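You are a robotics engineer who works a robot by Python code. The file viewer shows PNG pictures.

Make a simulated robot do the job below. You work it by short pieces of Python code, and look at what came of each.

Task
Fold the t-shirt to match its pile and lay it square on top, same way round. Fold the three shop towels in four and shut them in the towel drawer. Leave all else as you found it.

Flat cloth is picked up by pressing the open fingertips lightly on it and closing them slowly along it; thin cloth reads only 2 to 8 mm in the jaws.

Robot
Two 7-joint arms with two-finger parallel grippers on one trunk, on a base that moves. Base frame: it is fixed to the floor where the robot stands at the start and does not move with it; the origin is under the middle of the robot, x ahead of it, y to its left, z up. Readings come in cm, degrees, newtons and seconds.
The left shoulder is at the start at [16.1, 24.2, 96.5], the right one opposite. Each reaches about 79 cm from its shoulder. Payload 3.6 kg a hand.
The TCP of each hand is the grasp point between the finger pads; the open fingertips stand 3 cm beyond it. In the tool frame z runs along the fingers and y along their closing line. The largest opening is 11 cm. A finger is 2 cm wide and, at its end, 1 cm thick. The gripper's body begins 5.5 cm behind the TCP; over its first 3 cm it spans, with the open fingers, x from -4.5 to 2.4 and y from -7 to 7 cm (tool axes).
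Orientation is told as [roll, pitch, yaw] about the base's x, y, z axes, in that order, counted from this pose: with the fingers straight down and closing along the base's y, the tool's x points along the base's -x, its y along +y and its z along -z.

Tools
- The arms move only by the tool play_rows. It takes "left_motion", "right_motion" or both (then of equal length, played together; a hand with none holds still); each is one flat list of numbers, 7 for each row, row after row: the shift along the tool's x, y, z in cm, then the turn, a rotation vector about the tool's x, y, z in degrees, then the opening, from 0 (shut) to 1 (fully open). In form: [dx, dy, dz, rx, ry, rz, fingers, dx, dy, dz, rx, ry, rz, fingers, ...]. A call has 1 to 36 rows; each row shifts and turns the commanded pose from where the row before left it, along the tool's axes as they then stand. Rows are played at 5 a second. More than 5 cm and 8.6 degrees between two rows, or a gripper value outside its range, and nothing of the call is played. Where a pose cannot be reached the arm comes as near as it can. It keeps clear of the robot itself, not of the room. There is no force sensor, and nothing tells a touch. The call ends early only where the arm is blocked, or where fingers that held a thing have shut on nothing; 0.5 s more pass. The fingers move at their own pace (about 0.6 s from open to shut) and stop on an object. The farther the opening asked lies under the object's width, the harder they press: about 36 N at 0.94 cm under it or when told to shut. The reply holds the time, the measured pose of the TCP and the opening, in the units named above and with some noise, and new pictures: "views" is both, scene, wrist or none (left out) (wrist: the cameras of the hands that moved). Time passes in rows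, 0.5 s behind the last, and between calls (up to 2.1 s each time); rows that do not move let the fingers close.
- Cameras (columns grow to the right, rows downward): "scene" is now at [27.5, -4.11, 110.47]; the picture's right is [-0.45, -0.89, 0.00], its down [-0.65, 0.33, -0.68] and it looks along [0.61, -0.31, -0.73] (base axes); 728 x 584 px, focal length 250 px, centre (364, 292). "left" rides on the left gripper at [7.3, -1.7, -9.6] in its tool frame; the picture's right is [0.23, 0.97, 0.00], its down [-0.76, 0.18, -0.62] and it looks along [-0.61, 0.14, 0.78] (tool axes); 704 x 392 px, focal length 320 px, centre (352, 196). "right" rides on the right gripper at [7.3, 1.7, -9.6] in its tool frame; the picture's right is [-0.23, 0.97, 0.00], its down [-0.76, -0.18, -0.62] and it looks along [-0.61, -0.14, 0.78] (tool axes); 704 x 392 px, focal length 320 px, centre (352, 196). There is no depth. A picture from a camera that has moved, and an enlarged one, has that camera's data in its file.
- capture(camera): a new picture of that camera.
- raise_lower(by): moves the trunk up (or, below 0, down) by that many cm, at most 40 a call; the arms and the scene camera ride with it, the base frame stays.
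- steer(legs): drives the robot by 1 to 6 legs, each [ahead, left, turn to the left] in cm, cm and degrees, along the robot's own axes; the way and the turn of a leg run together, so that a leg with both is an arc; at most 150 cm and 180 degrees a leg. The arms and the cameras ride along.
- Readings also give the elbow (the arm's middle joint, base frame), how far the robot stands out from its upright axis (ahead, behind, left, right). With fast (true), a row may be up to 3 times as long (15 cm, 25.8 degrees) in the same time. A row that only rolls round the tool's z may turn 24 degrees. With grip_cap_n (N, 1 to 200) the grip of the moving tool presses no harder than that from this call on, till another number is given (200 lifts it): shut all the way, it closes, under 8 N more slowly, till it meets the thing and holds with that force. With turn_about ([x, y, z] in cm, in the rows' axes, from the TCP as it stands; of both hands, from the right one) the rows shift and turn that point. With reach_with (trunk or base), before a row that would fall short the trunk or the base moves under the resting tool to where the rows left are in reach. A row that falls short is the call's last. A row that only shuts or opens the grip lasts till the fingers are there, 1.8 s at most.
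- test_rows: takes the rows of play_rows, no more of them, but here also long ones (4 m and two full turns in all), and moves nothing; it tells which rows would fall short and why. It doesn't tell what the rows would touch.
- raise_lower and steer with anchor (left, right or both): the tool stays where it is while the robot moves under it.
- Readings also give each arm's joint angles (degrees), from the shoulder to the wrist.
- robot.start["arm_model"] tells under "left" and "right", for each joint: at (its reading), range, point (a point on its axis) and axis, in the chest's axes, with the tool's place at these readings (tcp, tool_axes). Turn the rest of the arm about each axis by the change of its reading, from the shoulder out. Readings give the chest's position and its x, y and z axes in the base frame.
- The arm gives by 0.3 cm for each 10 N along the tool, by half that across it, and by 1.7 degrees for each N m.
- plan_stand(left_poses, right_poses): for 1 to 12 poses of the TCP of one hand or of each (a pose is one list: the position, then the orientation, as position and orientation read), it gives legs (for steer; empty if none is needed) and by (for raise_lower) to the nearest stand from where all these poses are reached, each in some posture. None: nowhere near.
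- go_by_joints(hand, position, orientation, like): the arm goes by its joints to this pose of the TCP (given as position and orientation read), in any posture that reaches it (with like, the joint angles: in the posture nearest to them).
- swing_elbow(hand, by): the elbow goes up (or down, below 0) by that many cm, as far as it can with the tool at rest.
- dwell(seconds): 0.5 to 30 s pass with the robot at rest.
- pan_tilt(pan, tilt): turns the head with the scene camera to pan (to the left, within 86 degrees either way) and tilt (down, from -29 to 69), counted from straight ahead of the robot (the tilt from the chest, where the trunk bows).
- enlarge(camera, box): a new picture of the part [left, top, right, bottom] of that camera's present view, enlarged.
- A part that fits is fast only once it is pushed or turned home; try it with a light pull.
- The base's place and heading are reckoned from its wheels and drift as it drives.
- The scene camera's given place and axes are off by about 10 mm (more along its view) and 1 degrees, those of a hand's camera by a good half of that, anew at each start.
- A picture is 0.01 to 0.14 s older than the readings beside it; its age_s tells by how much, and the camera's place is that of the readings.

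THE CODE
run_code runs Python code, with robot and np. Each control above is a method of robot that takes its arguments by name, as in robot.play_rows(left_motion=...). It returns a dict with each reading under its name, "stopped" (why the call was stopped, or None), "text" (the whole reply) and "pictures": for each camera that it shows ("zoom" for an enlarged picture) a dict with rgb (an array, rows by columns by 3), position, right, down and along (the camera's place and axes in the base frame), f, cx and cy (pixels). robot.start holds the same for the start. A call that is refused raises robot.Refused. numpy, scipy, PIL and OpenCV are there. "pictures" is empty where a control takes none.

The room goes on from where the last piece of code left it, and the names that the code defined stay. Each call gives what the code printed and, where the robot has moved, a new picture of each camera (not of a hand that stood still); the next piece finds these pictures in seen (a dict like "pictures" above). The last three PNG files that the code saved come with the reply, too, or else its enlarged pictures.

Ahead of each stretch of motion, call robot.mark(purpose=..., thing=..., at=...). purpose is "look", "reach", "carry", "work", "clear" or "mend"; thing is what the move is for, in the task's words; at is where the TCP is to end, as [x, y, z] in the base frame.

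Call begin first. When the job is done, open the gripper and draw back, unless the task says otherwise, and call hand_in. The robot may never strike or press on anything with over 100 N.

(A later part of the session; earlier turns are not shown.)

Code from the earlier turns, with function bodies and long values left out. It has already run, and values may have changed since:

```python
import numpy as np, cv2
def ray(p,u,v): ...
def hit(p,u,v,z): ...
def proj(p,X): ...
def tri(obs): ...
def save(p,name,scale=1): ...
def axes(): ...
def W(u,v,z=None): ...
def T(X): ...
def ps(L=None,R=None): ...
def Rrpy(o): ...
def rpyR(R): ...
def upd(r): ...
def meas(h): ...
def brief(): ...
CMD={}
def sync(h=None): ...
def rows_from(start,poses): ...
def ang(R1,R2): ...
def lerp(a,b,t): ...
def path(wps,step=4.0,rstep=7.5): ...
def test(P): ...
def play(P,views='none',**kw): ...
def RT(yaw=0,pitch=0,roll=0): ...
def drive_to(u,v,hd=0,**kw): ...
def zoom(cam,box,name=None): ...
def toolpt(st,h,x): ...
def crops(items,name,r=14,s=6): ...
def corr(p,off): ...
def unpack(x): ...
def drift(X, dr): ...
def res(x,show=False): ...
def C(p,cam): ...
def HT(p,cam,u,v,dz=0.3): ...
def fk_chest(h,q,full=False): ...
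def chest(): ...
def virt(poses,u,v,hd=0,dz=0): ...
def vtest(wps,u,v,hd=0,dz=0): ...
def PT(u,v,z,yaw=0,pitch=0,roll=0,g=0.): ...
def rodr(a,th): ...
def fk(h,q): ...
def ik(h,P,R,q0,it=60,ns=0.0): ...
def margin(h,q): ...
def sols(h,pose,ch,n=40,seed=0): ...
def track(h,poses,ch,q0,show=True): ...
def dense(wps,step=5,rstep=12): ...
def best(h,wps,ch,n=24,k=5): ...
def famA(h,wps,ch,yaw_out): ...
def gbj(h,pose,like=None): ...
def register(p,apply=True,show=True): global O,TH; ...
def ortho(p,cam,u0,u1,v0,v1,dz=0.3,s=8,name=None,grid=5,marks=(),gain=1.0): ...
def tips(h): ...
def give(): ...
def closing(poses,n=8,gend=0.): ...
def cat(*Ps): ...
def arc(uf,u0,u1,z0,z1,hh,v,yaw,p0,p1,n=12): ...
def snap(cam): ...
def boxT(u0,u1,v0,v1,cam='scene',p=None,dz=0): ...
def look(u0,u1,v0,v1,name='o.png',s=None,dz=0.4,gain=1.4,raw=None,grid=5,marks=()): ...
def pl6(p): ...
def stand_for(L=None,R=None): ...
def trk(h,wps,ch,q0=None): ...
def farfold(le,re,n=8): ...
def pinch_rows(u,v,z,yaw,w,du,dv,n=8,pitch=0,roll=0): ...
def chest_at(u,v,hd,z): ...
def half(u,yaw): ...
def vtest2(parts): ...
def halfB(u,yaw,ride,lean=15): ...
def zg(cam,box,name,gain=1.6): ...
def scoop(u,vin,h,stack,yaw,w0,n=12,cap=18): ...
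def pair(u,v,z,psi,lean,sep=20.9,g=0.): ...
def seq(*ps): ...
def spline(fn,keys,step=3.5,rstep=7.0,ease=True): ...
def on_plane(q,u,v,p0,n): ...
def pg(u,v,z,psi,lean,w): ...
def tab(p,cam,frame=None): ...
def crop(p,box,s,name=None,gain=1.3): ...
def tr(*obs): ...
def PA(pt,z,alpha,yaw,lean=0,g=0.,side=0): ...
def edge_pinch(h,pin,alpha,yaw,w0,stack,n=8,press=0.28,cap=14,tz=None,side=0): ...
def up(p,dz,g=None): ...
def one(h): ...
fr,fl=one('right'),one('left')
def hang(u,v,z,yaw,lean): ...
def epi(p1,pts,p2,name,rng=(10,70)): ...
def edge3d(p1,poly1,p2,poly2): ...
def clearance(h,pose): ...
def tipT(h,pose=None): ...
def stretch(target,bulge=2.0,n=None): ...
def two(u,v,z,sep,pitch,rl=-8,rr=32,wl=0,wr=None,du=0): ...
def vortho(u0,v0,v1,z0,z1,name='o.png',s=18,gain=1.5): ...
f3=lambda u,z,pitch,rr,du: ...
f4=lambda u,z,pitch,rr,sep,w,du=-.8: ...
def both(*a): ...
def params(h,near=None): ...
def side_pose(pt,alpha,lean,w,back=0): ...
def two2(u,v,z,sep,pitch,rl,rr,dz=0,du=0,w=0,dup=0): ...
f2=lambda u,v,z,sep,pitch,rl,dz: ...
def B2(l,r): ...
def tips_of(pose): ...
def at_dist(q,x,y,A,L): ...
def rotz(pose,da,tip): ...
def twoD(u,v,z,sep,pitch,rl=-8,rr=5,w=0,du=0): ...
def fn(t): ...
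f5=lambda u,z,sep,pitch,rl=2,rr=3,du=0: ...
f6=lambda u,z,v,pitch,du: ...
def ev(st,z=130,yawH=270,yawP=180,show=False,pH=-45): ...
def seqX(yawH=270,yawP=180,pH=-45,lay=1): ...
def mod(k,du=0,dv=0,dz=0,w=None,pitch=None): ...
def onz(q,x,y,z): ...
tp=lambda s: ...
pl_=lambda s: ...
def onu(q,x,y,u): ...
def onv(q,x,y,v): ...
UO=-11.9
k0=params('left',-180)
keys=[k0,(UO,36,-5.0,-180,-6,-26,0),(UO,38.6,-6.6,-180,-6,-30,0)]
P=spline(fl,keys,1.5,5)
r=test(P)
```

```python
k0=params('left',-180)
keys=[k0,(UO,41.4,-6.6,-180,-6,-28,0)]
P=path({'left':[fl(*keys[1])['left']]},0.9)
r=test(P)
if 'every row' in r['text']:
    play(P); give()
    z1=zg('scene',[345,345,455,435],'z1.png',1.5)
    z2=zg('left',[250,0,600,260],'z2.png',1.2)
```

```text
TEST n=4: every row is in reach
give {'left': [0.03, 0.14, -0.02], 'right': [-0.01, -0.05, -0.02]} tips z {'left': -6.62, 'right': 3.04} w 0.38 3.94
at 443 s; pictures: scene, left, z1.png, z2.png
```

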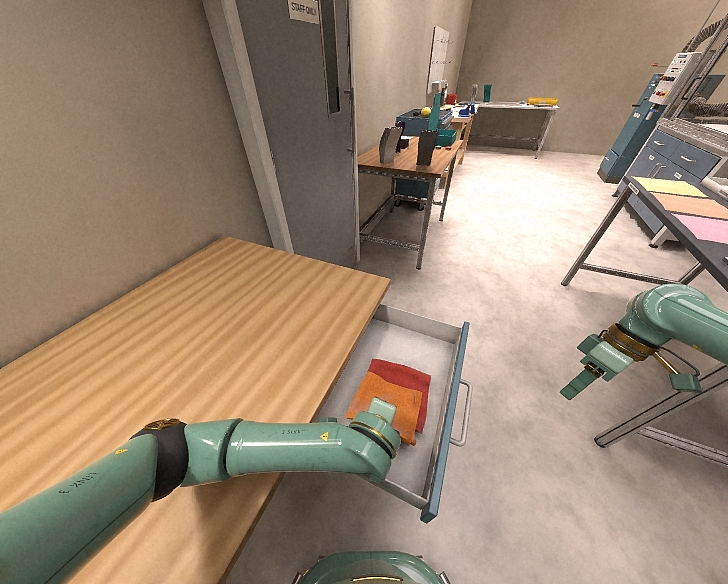

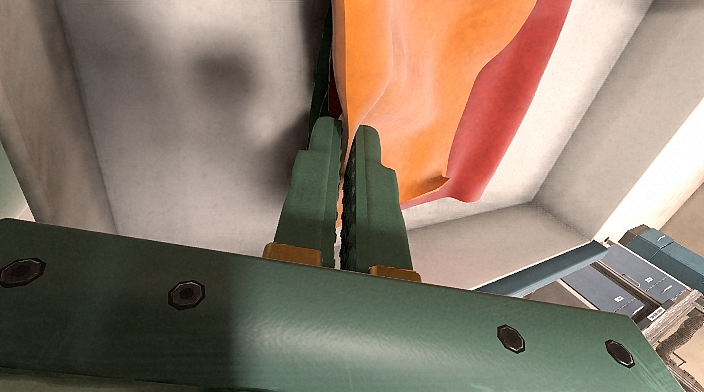

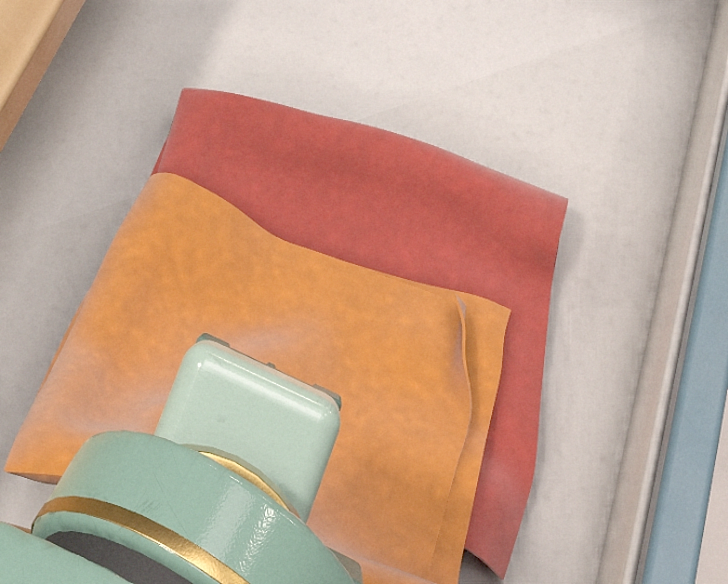

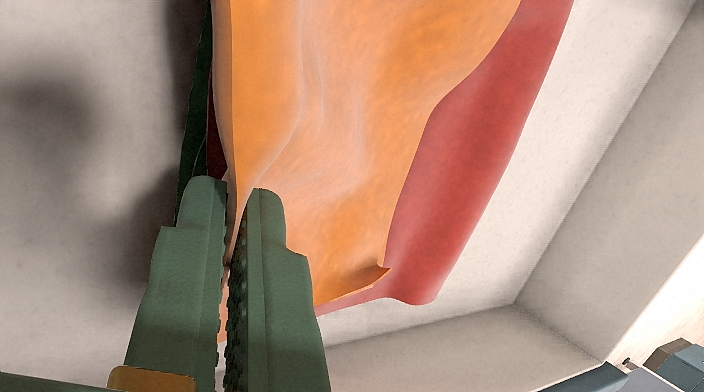

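```python
k0=params('left',-180); print(np.round(k0,2))
op=seq(fl(*mod(k0,dv=.1,dz=-.25,w=1.2)),fl(*mod(k0,dv=.25,dz=-.4,w=2.4)),fl(*mod(k0,dv=.5,dz=-.35,w=2.6)))
keys=[mod(k0,dv=.5,dz=-.35,w=2.6),mod(k0,dv=2.8,dz=1.0,w=2.6),(UO,46,-1.5,-180,-6,-26,3),(-9,47,6,-180,-4,-18,4),(3,50,11,-180,0,-8,4),(12,52,12,-180,0,0,4)]
P=cat(op,spline(fl,keys,2.8,6))
print([tipT('left',p).round(0).tolist() for p in P['left']])
r=test(P)
if 'every row' in r['text']:
    robot.mark(purpose='clear',thing='orange shop towel',at=[float(x) for x in P['left'][-1][0]])
    play(P); give()
    z1=zg('scene',[330,345,460,460],'z1.png',1.5)
    ortho(z1,'scene',-27,3,8,54,dz=-11,s=21,name='o.png',gain=1.4);
    z3=zg('right',[400,40,680,280],'z3.png',1.5)
```

```text
[ -11.9   41.4   -6.6 -180.    -6.   -28.     0. ]
[[-12.0, 42.0, -7.0], [-12.0, 42.0, -7.0], [-12.0, 42.0, -7.0], [-12.0, 43.0, -6.0], [-12.0, 45.0, -4.0], [-12.0, 46.0, -2.0], [-12.0, 46.0, 1.0], [-11.0, 47.0, 3.0], [-9.0, 47.0, 6.0], [-7.0, 47.0, 7.0], [-5.0, 48.0, 9.0], [-3.0, 49.0, 10.0], [-0.0, 49.0, 10.0], [3.0, 50.0, 11.0], [5.0, 51.0, 11.0], [8.0, 51.0, 12.0], [11.0, 52.0, 12.0], [12.0, 52.0, 12.0]]
TEST n=18: every row is in reach
give {'left': [0.06, 0.13, -0.02], 'right': [0.0, -0.05, -0.01]} tips z {'left': 11.98, 'right': 3.05} w 3.97 3.94
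at 447 s; pictures: scene, left, z1.png, o.png, z3.png
```

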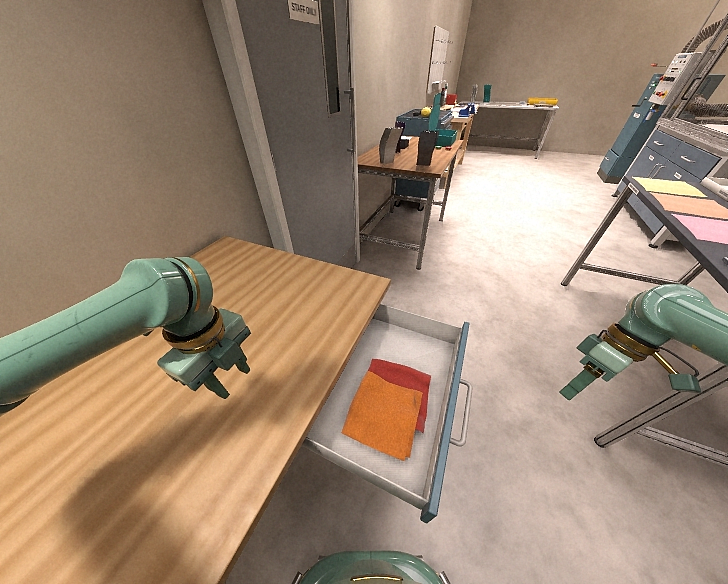

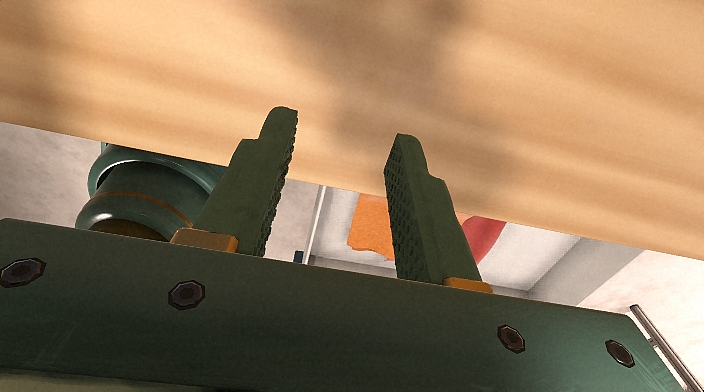

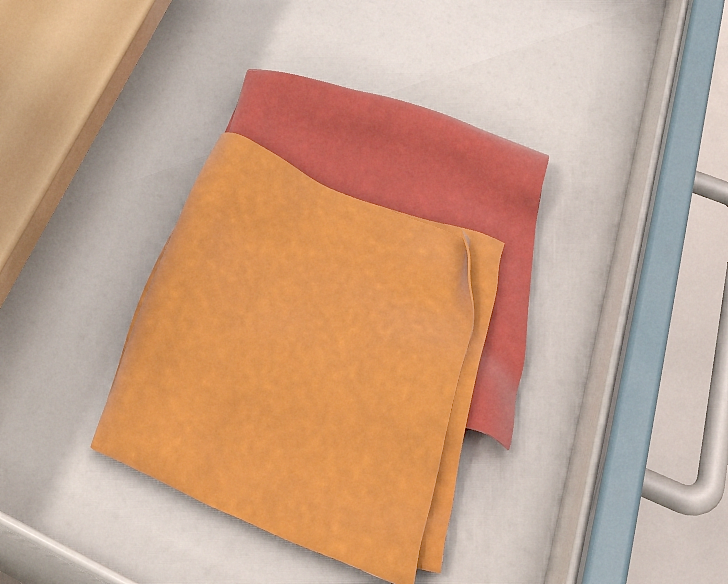

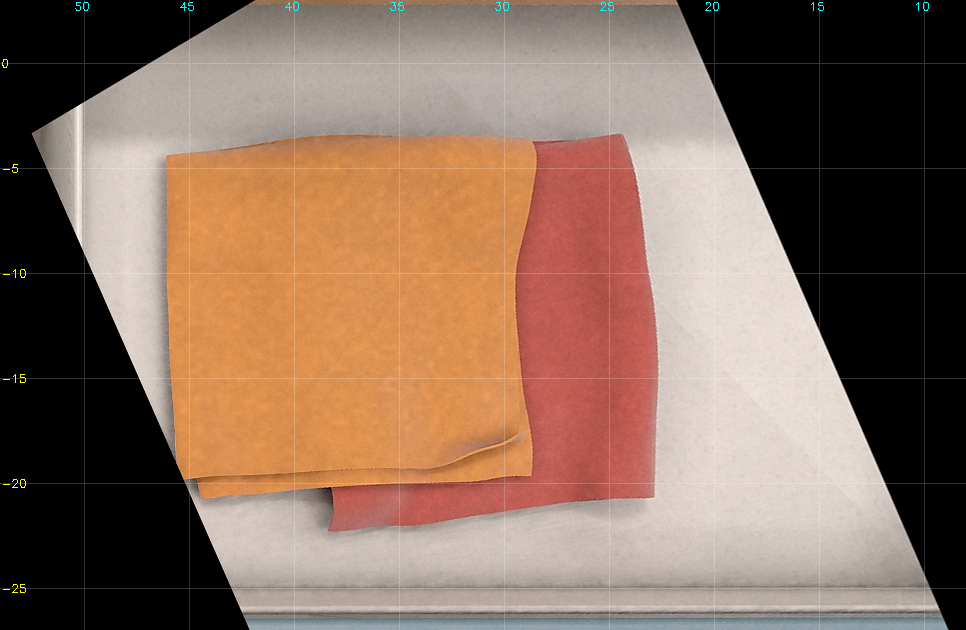

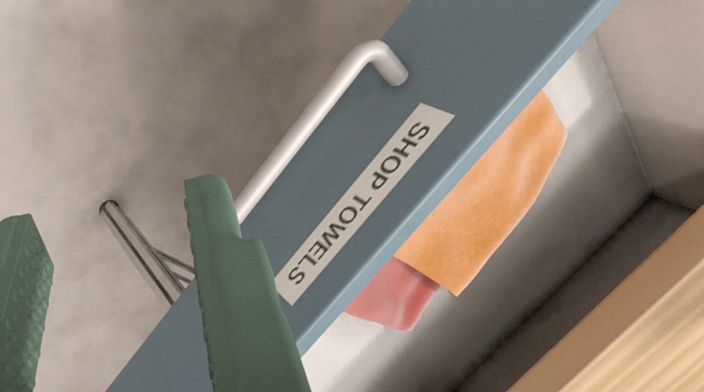

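```python
qs=tab(z1,'scene'); qr=tab(z3,'right')
print('orange corner'); tr((qs,228,133),(qr,457,297))
print('orange left far corner'); 
zh=zg('scene',[430,365,500,455],'zh.png',1.5); qh=tab(zh,'scene')
```

```text
orange corner
[-4.27 29.45 -9.05] [3.9 2.3]
orange left far corner
at 447 s; pictures: zh.png
```

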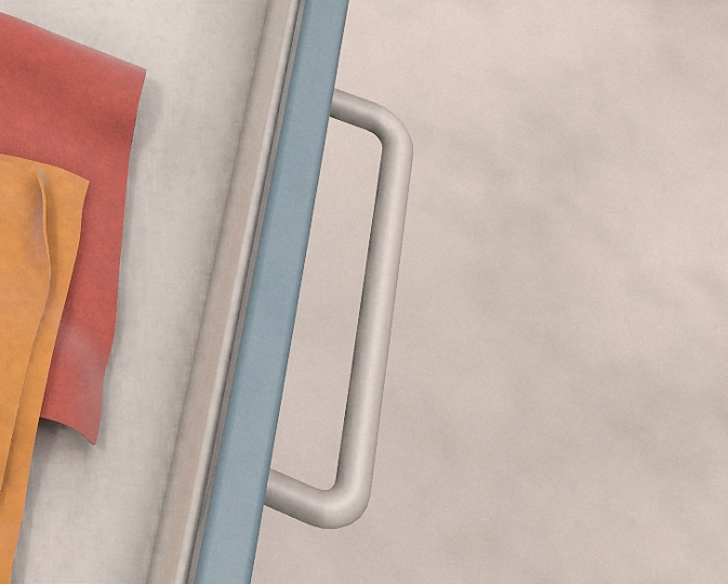

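```python
tr((qh,342,505),(qr,372,53))
print([onz(qh,x,y,-10.05).round(2) for x,y in((357,440),(377,300),(395,170))])
print([onz(qr,x,y,-10.05).round(2) for x,y in((340,82),(300,135),(255,192))])
k0=params('right',0); print(np.round(k0,1))
pS=-30; dS=np.array([np.sin(np.radians(30)),0,-np.cos(np.radians(30))])
def push(ub): # tips for a bar at u=ub touching the fingers' flank
    c=np.array([ub-1.58/np.cos(np.radians(30)),29.5,-10.05])+1.6*dS
    return tuple(c)+(0,pS,0,0)
keys=[k0,(-42,27,-4,-15,-20,8,1.5),push(-35.0),push(-32.3)]
P=spline(fr,keys,3,7)
r=test(cat(P,seq(*[fr(*push(u)) for u in(-25,-15,-8,-2)],fr(*mod(push(-12),dz=8)))))
print([tipT('right',p).round(1).tolist() for p in P['right']])
```

```text
[-30.4   36.88 -10.08] [11.4  6.1]
[array([-30.76,  34.82, -10.05]), array([-30.78,  29.47, -10.05]), array([-30.79,  23.87, -10.05])]
[array([-30.75,  34.3 , -10.05]), array([-30.64,  30.63, -10.05]), array([-30.64,  26.35, -10.05])]
[-46.6  23.8   3.1 -38.7 -13.7  17.4   4. ]
TEST n=15: every row is in reach
[[-46.2, 24.2, 2.4], [-45.3, 24.9, 0.9], [-44.3, 25.6, -0.7], [-43.1, 26.4, -2.5], [-41.7, 27.2, -4.5], [-40.4, 28.0, -6.7], [-39.1, 28.7, -9.0], [-37.4, 29.4, -11.0], [-34.7, 29.5, -11.4], [-33.3, 29.5, -11.4]]
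at 447 s; pictures: scene
```

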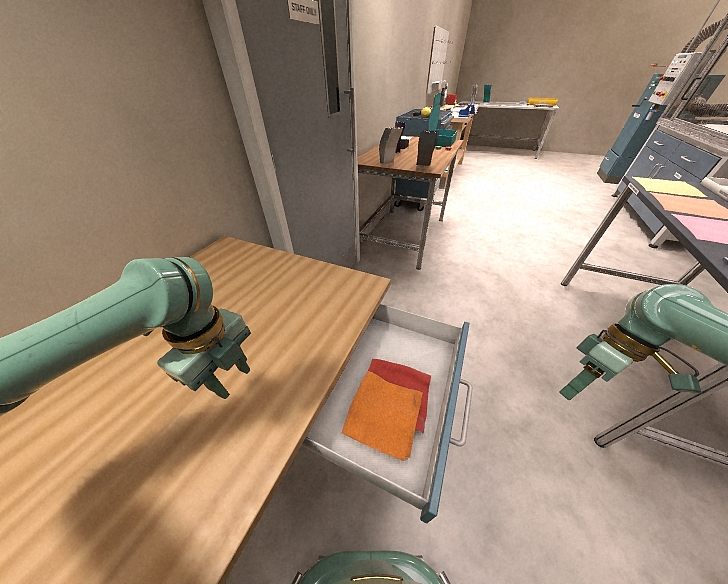

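```python
robot.mark(purpose='reach',thing='towel drawer',at=[float(x) for x in P['right'][-1][0]])
play(P)
us=[-31.4,-30.7,-30.0,-29.0,-27.6,-25.8,-23.8,-21.8,-19.8,-17.8,-15.8,-13.8,-11.9,-10.1,-8.5,-7.1,-5.9,-4.9,-4.1,-3.5,-3.1]
P=seq(*[fr(*push(u)) for u in us])
robot.mark(purpose='work',thing='towel drawer',at=[float(x) for x in fr(*push(-2.5))['right'][0]])
r=test(P)
if 'every row' in r['text']:
    play(P); give()
    z1=zg('scene',[280,290,420,470],'z1.png',1.6)
```

```text
TEST n=21: every row is in reach
give {'left': [0.05, 0.12, -0.02], 'right': [0.03, 0.01, -0.06]} tips z {'left': 11.98, 'right': -11.5} w 3.97 0.0
at 454 s; pictures: scene, right, z1.png
```

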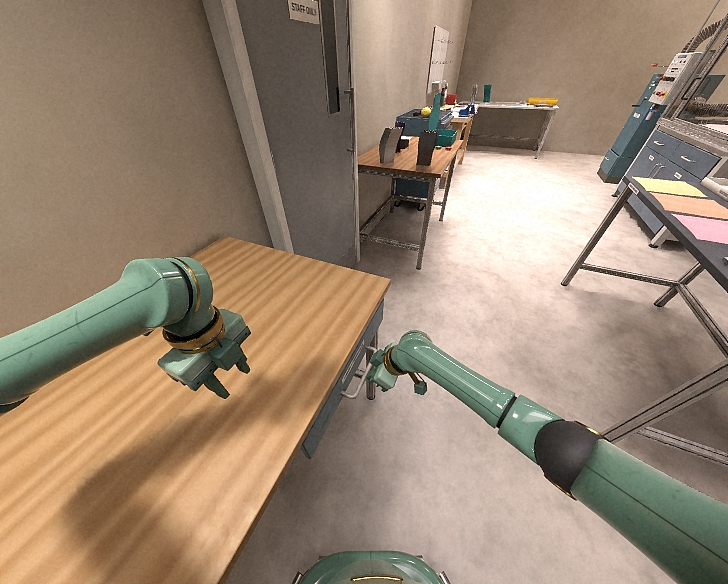

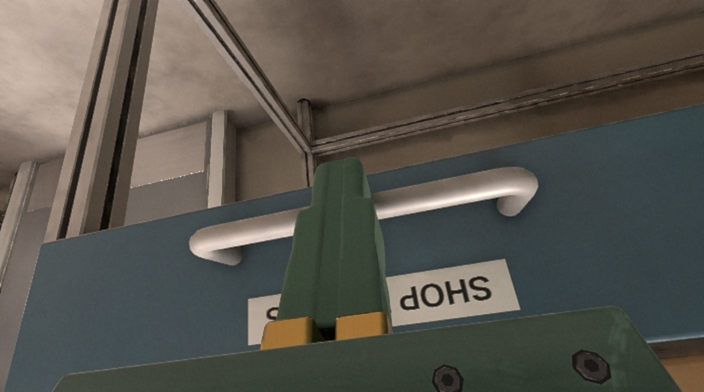

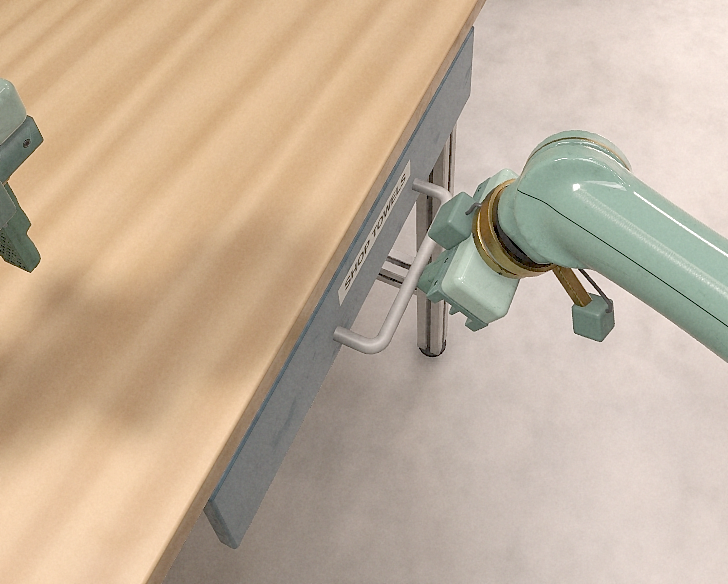

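```python
Ud=W(1,0,0)-W(0,0,0)
for us in([-2.8,-2.5,-2.2],[-1.9],[-1.6]):
    play(seq(*[fr(*push(u)) for u in us]))
    e=meas('right')[0]-CMD['right'][0]; print(us[-1],'lag along u',round(float(e@Ud),2),e.round(2),ang(meas('right')[1],CMD['right'][1]).round(2))
    if e@Ud<-0.17: break
z1=zg('scene',[280,290,420,470],'z1.png',1.6); q=tab(z1,'scene')
```

```text
-2.2 lag along u -0.31 [-0.29  0.12 -0.07] 0.41
at 455 s; pictures: scene, right, z1.png
```

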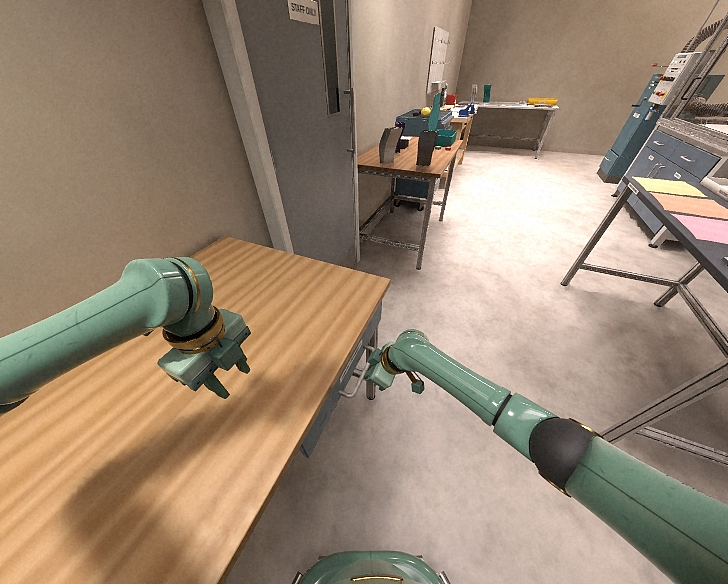

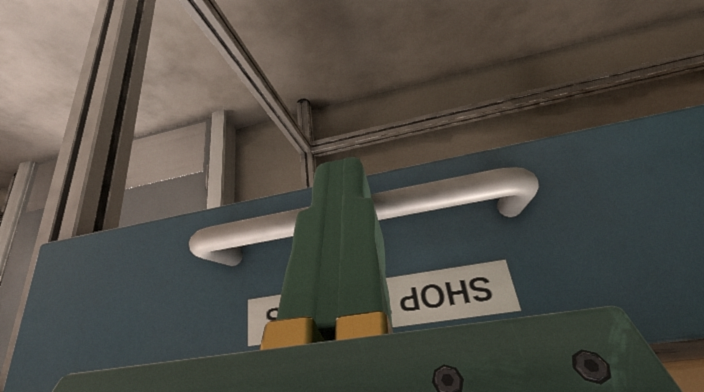

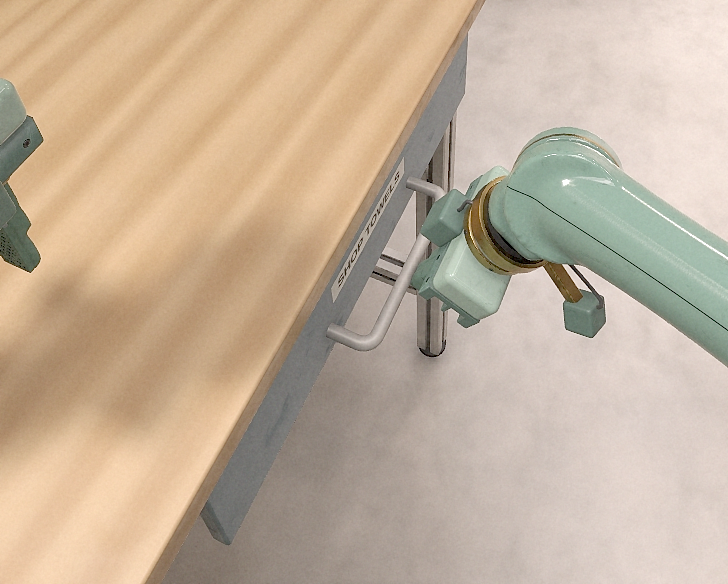

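```python
print('bar',[onz(q,x,y,-10.05).round(2) for x,y in((392,302),(405,278))])
k0=params('right',0); kl=params('left',-180)
keys=[kl+k0, mod(kl,dz=.5,w=5)+mod(k0,du=-3,w=1), mod(kl,dz=2,w=8)+(-14,30.5,-7,0,-24,0,6), mod(kl,dz=4,dv=1,w=11)+(-24,32,-1,0,-15,0,11)]
P=spline(both,keys,3,7)
r=test(P)
if 'every row' in r['text']:
    robot.mark(purpose='clear',thing='towel drawer',at=[float(x) for x in P['right'][-1][0]])
    play(P); brief()
    z1=zg('scene',[280,290,420,470],'z1.png',1.6); q=tab(z1,'scene')
```

```text
bar [array([ -3.19,  33.42, -10.05]), array([ -3.3 ,  31.01, -10.05])]
TEST n=9: every row is in reach
t 457.0 stopped None
left T [ 12.    53.19 100.96] o [0.1, 0.0, 157.6] w 10.99 q [68.8, 58.2, -56.8, 130.5, 133.1, -133.6, 2.5] elb [ 28.86  75.5  112.6 ]
right T [-24.81  31.93  83.89] o [0.1, -15.1, -22.1] w 10.99 q [41.5, 44.6, -54.9, 114.2, 85.0, -97.0, 18.6] elb [-57.71  39.41 101.21]
base [53.6, 34.78, -88.3] [-26.13  76.95] chest [-23.96  72.71 120.37] bow 7.7 travel [-31.7, 44.7] out [49.0, 28.0, 56.0, 52.0]
at 457 s; pictures: scene, right, left, z1.png
```

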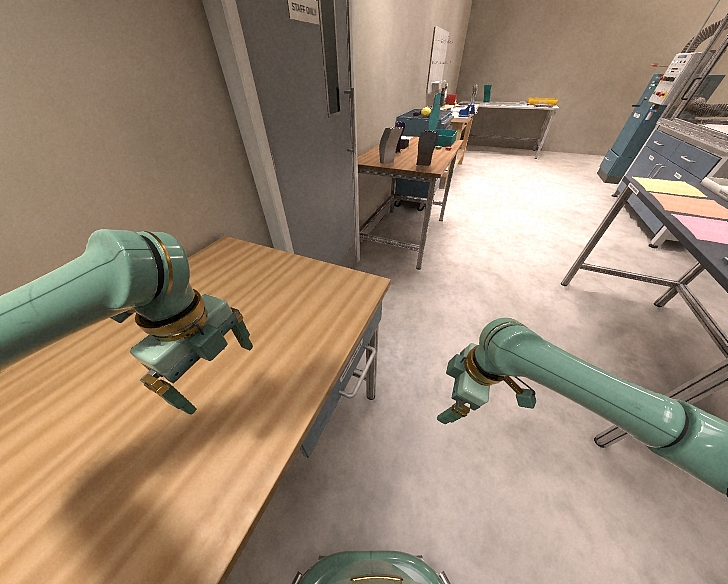

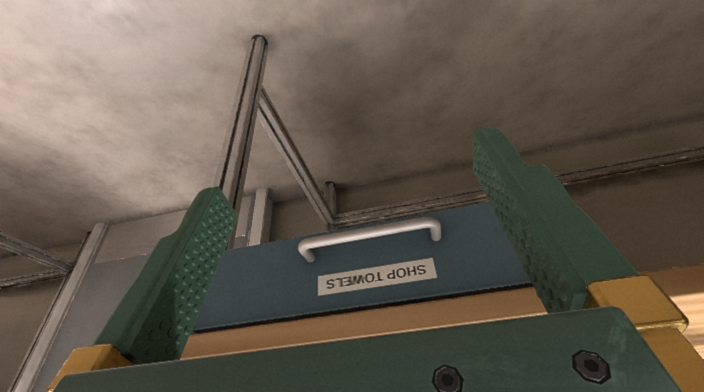

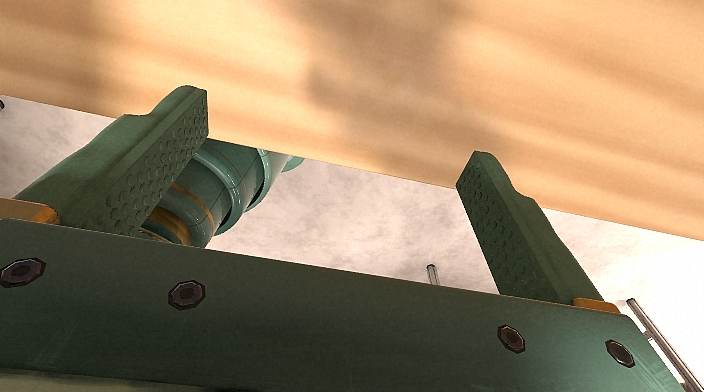

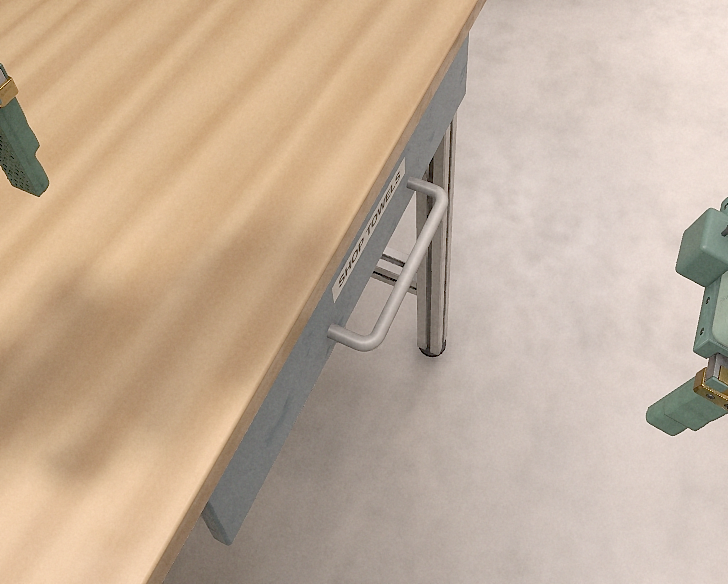

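```python
robot.mark(purpose='look',thing='t-shirt on its pile',at=[float(x) for x in CMD['left'][0]])
r=upd(robot.pan_tilt(pan=86,tilt=32))
zs=look(22,70,124,170,name='o.png',dz=9,raw='z.png')
```

```text
at 459 s; pictures: scene, o.png, z.png
```

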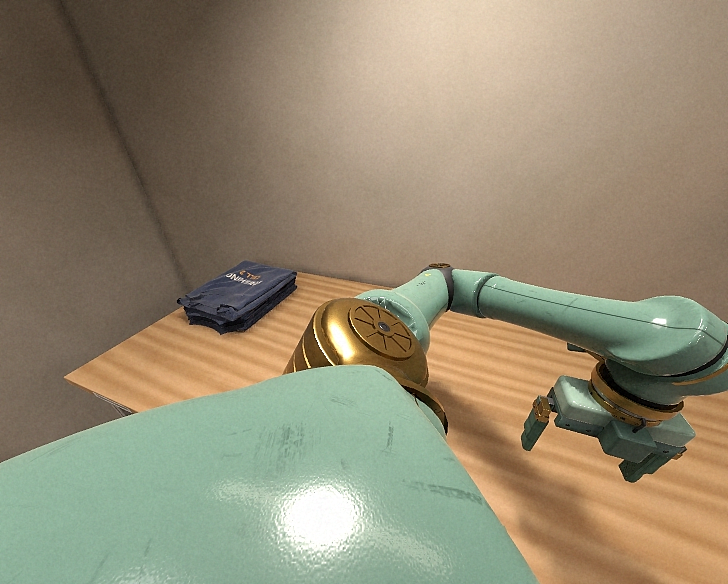

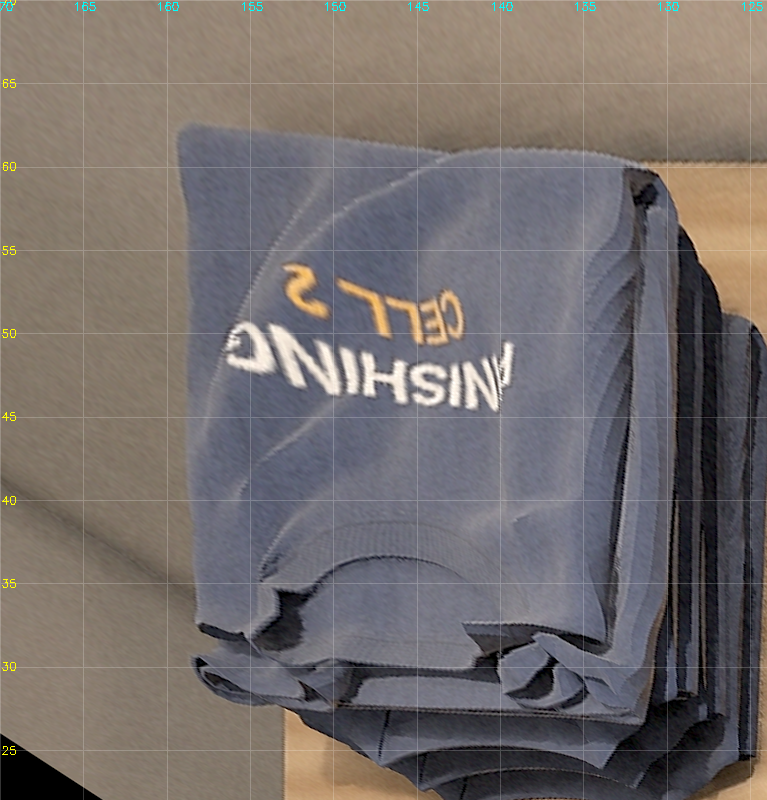

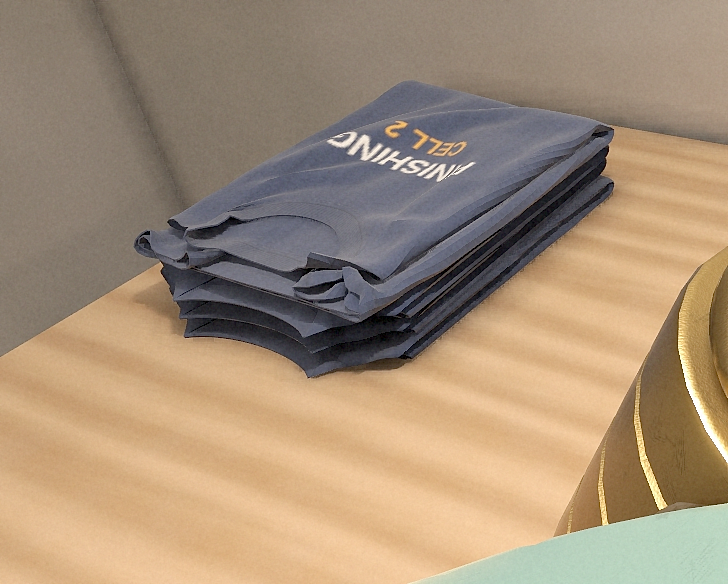

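Request:
hand_in()

```text
Handed in.
```

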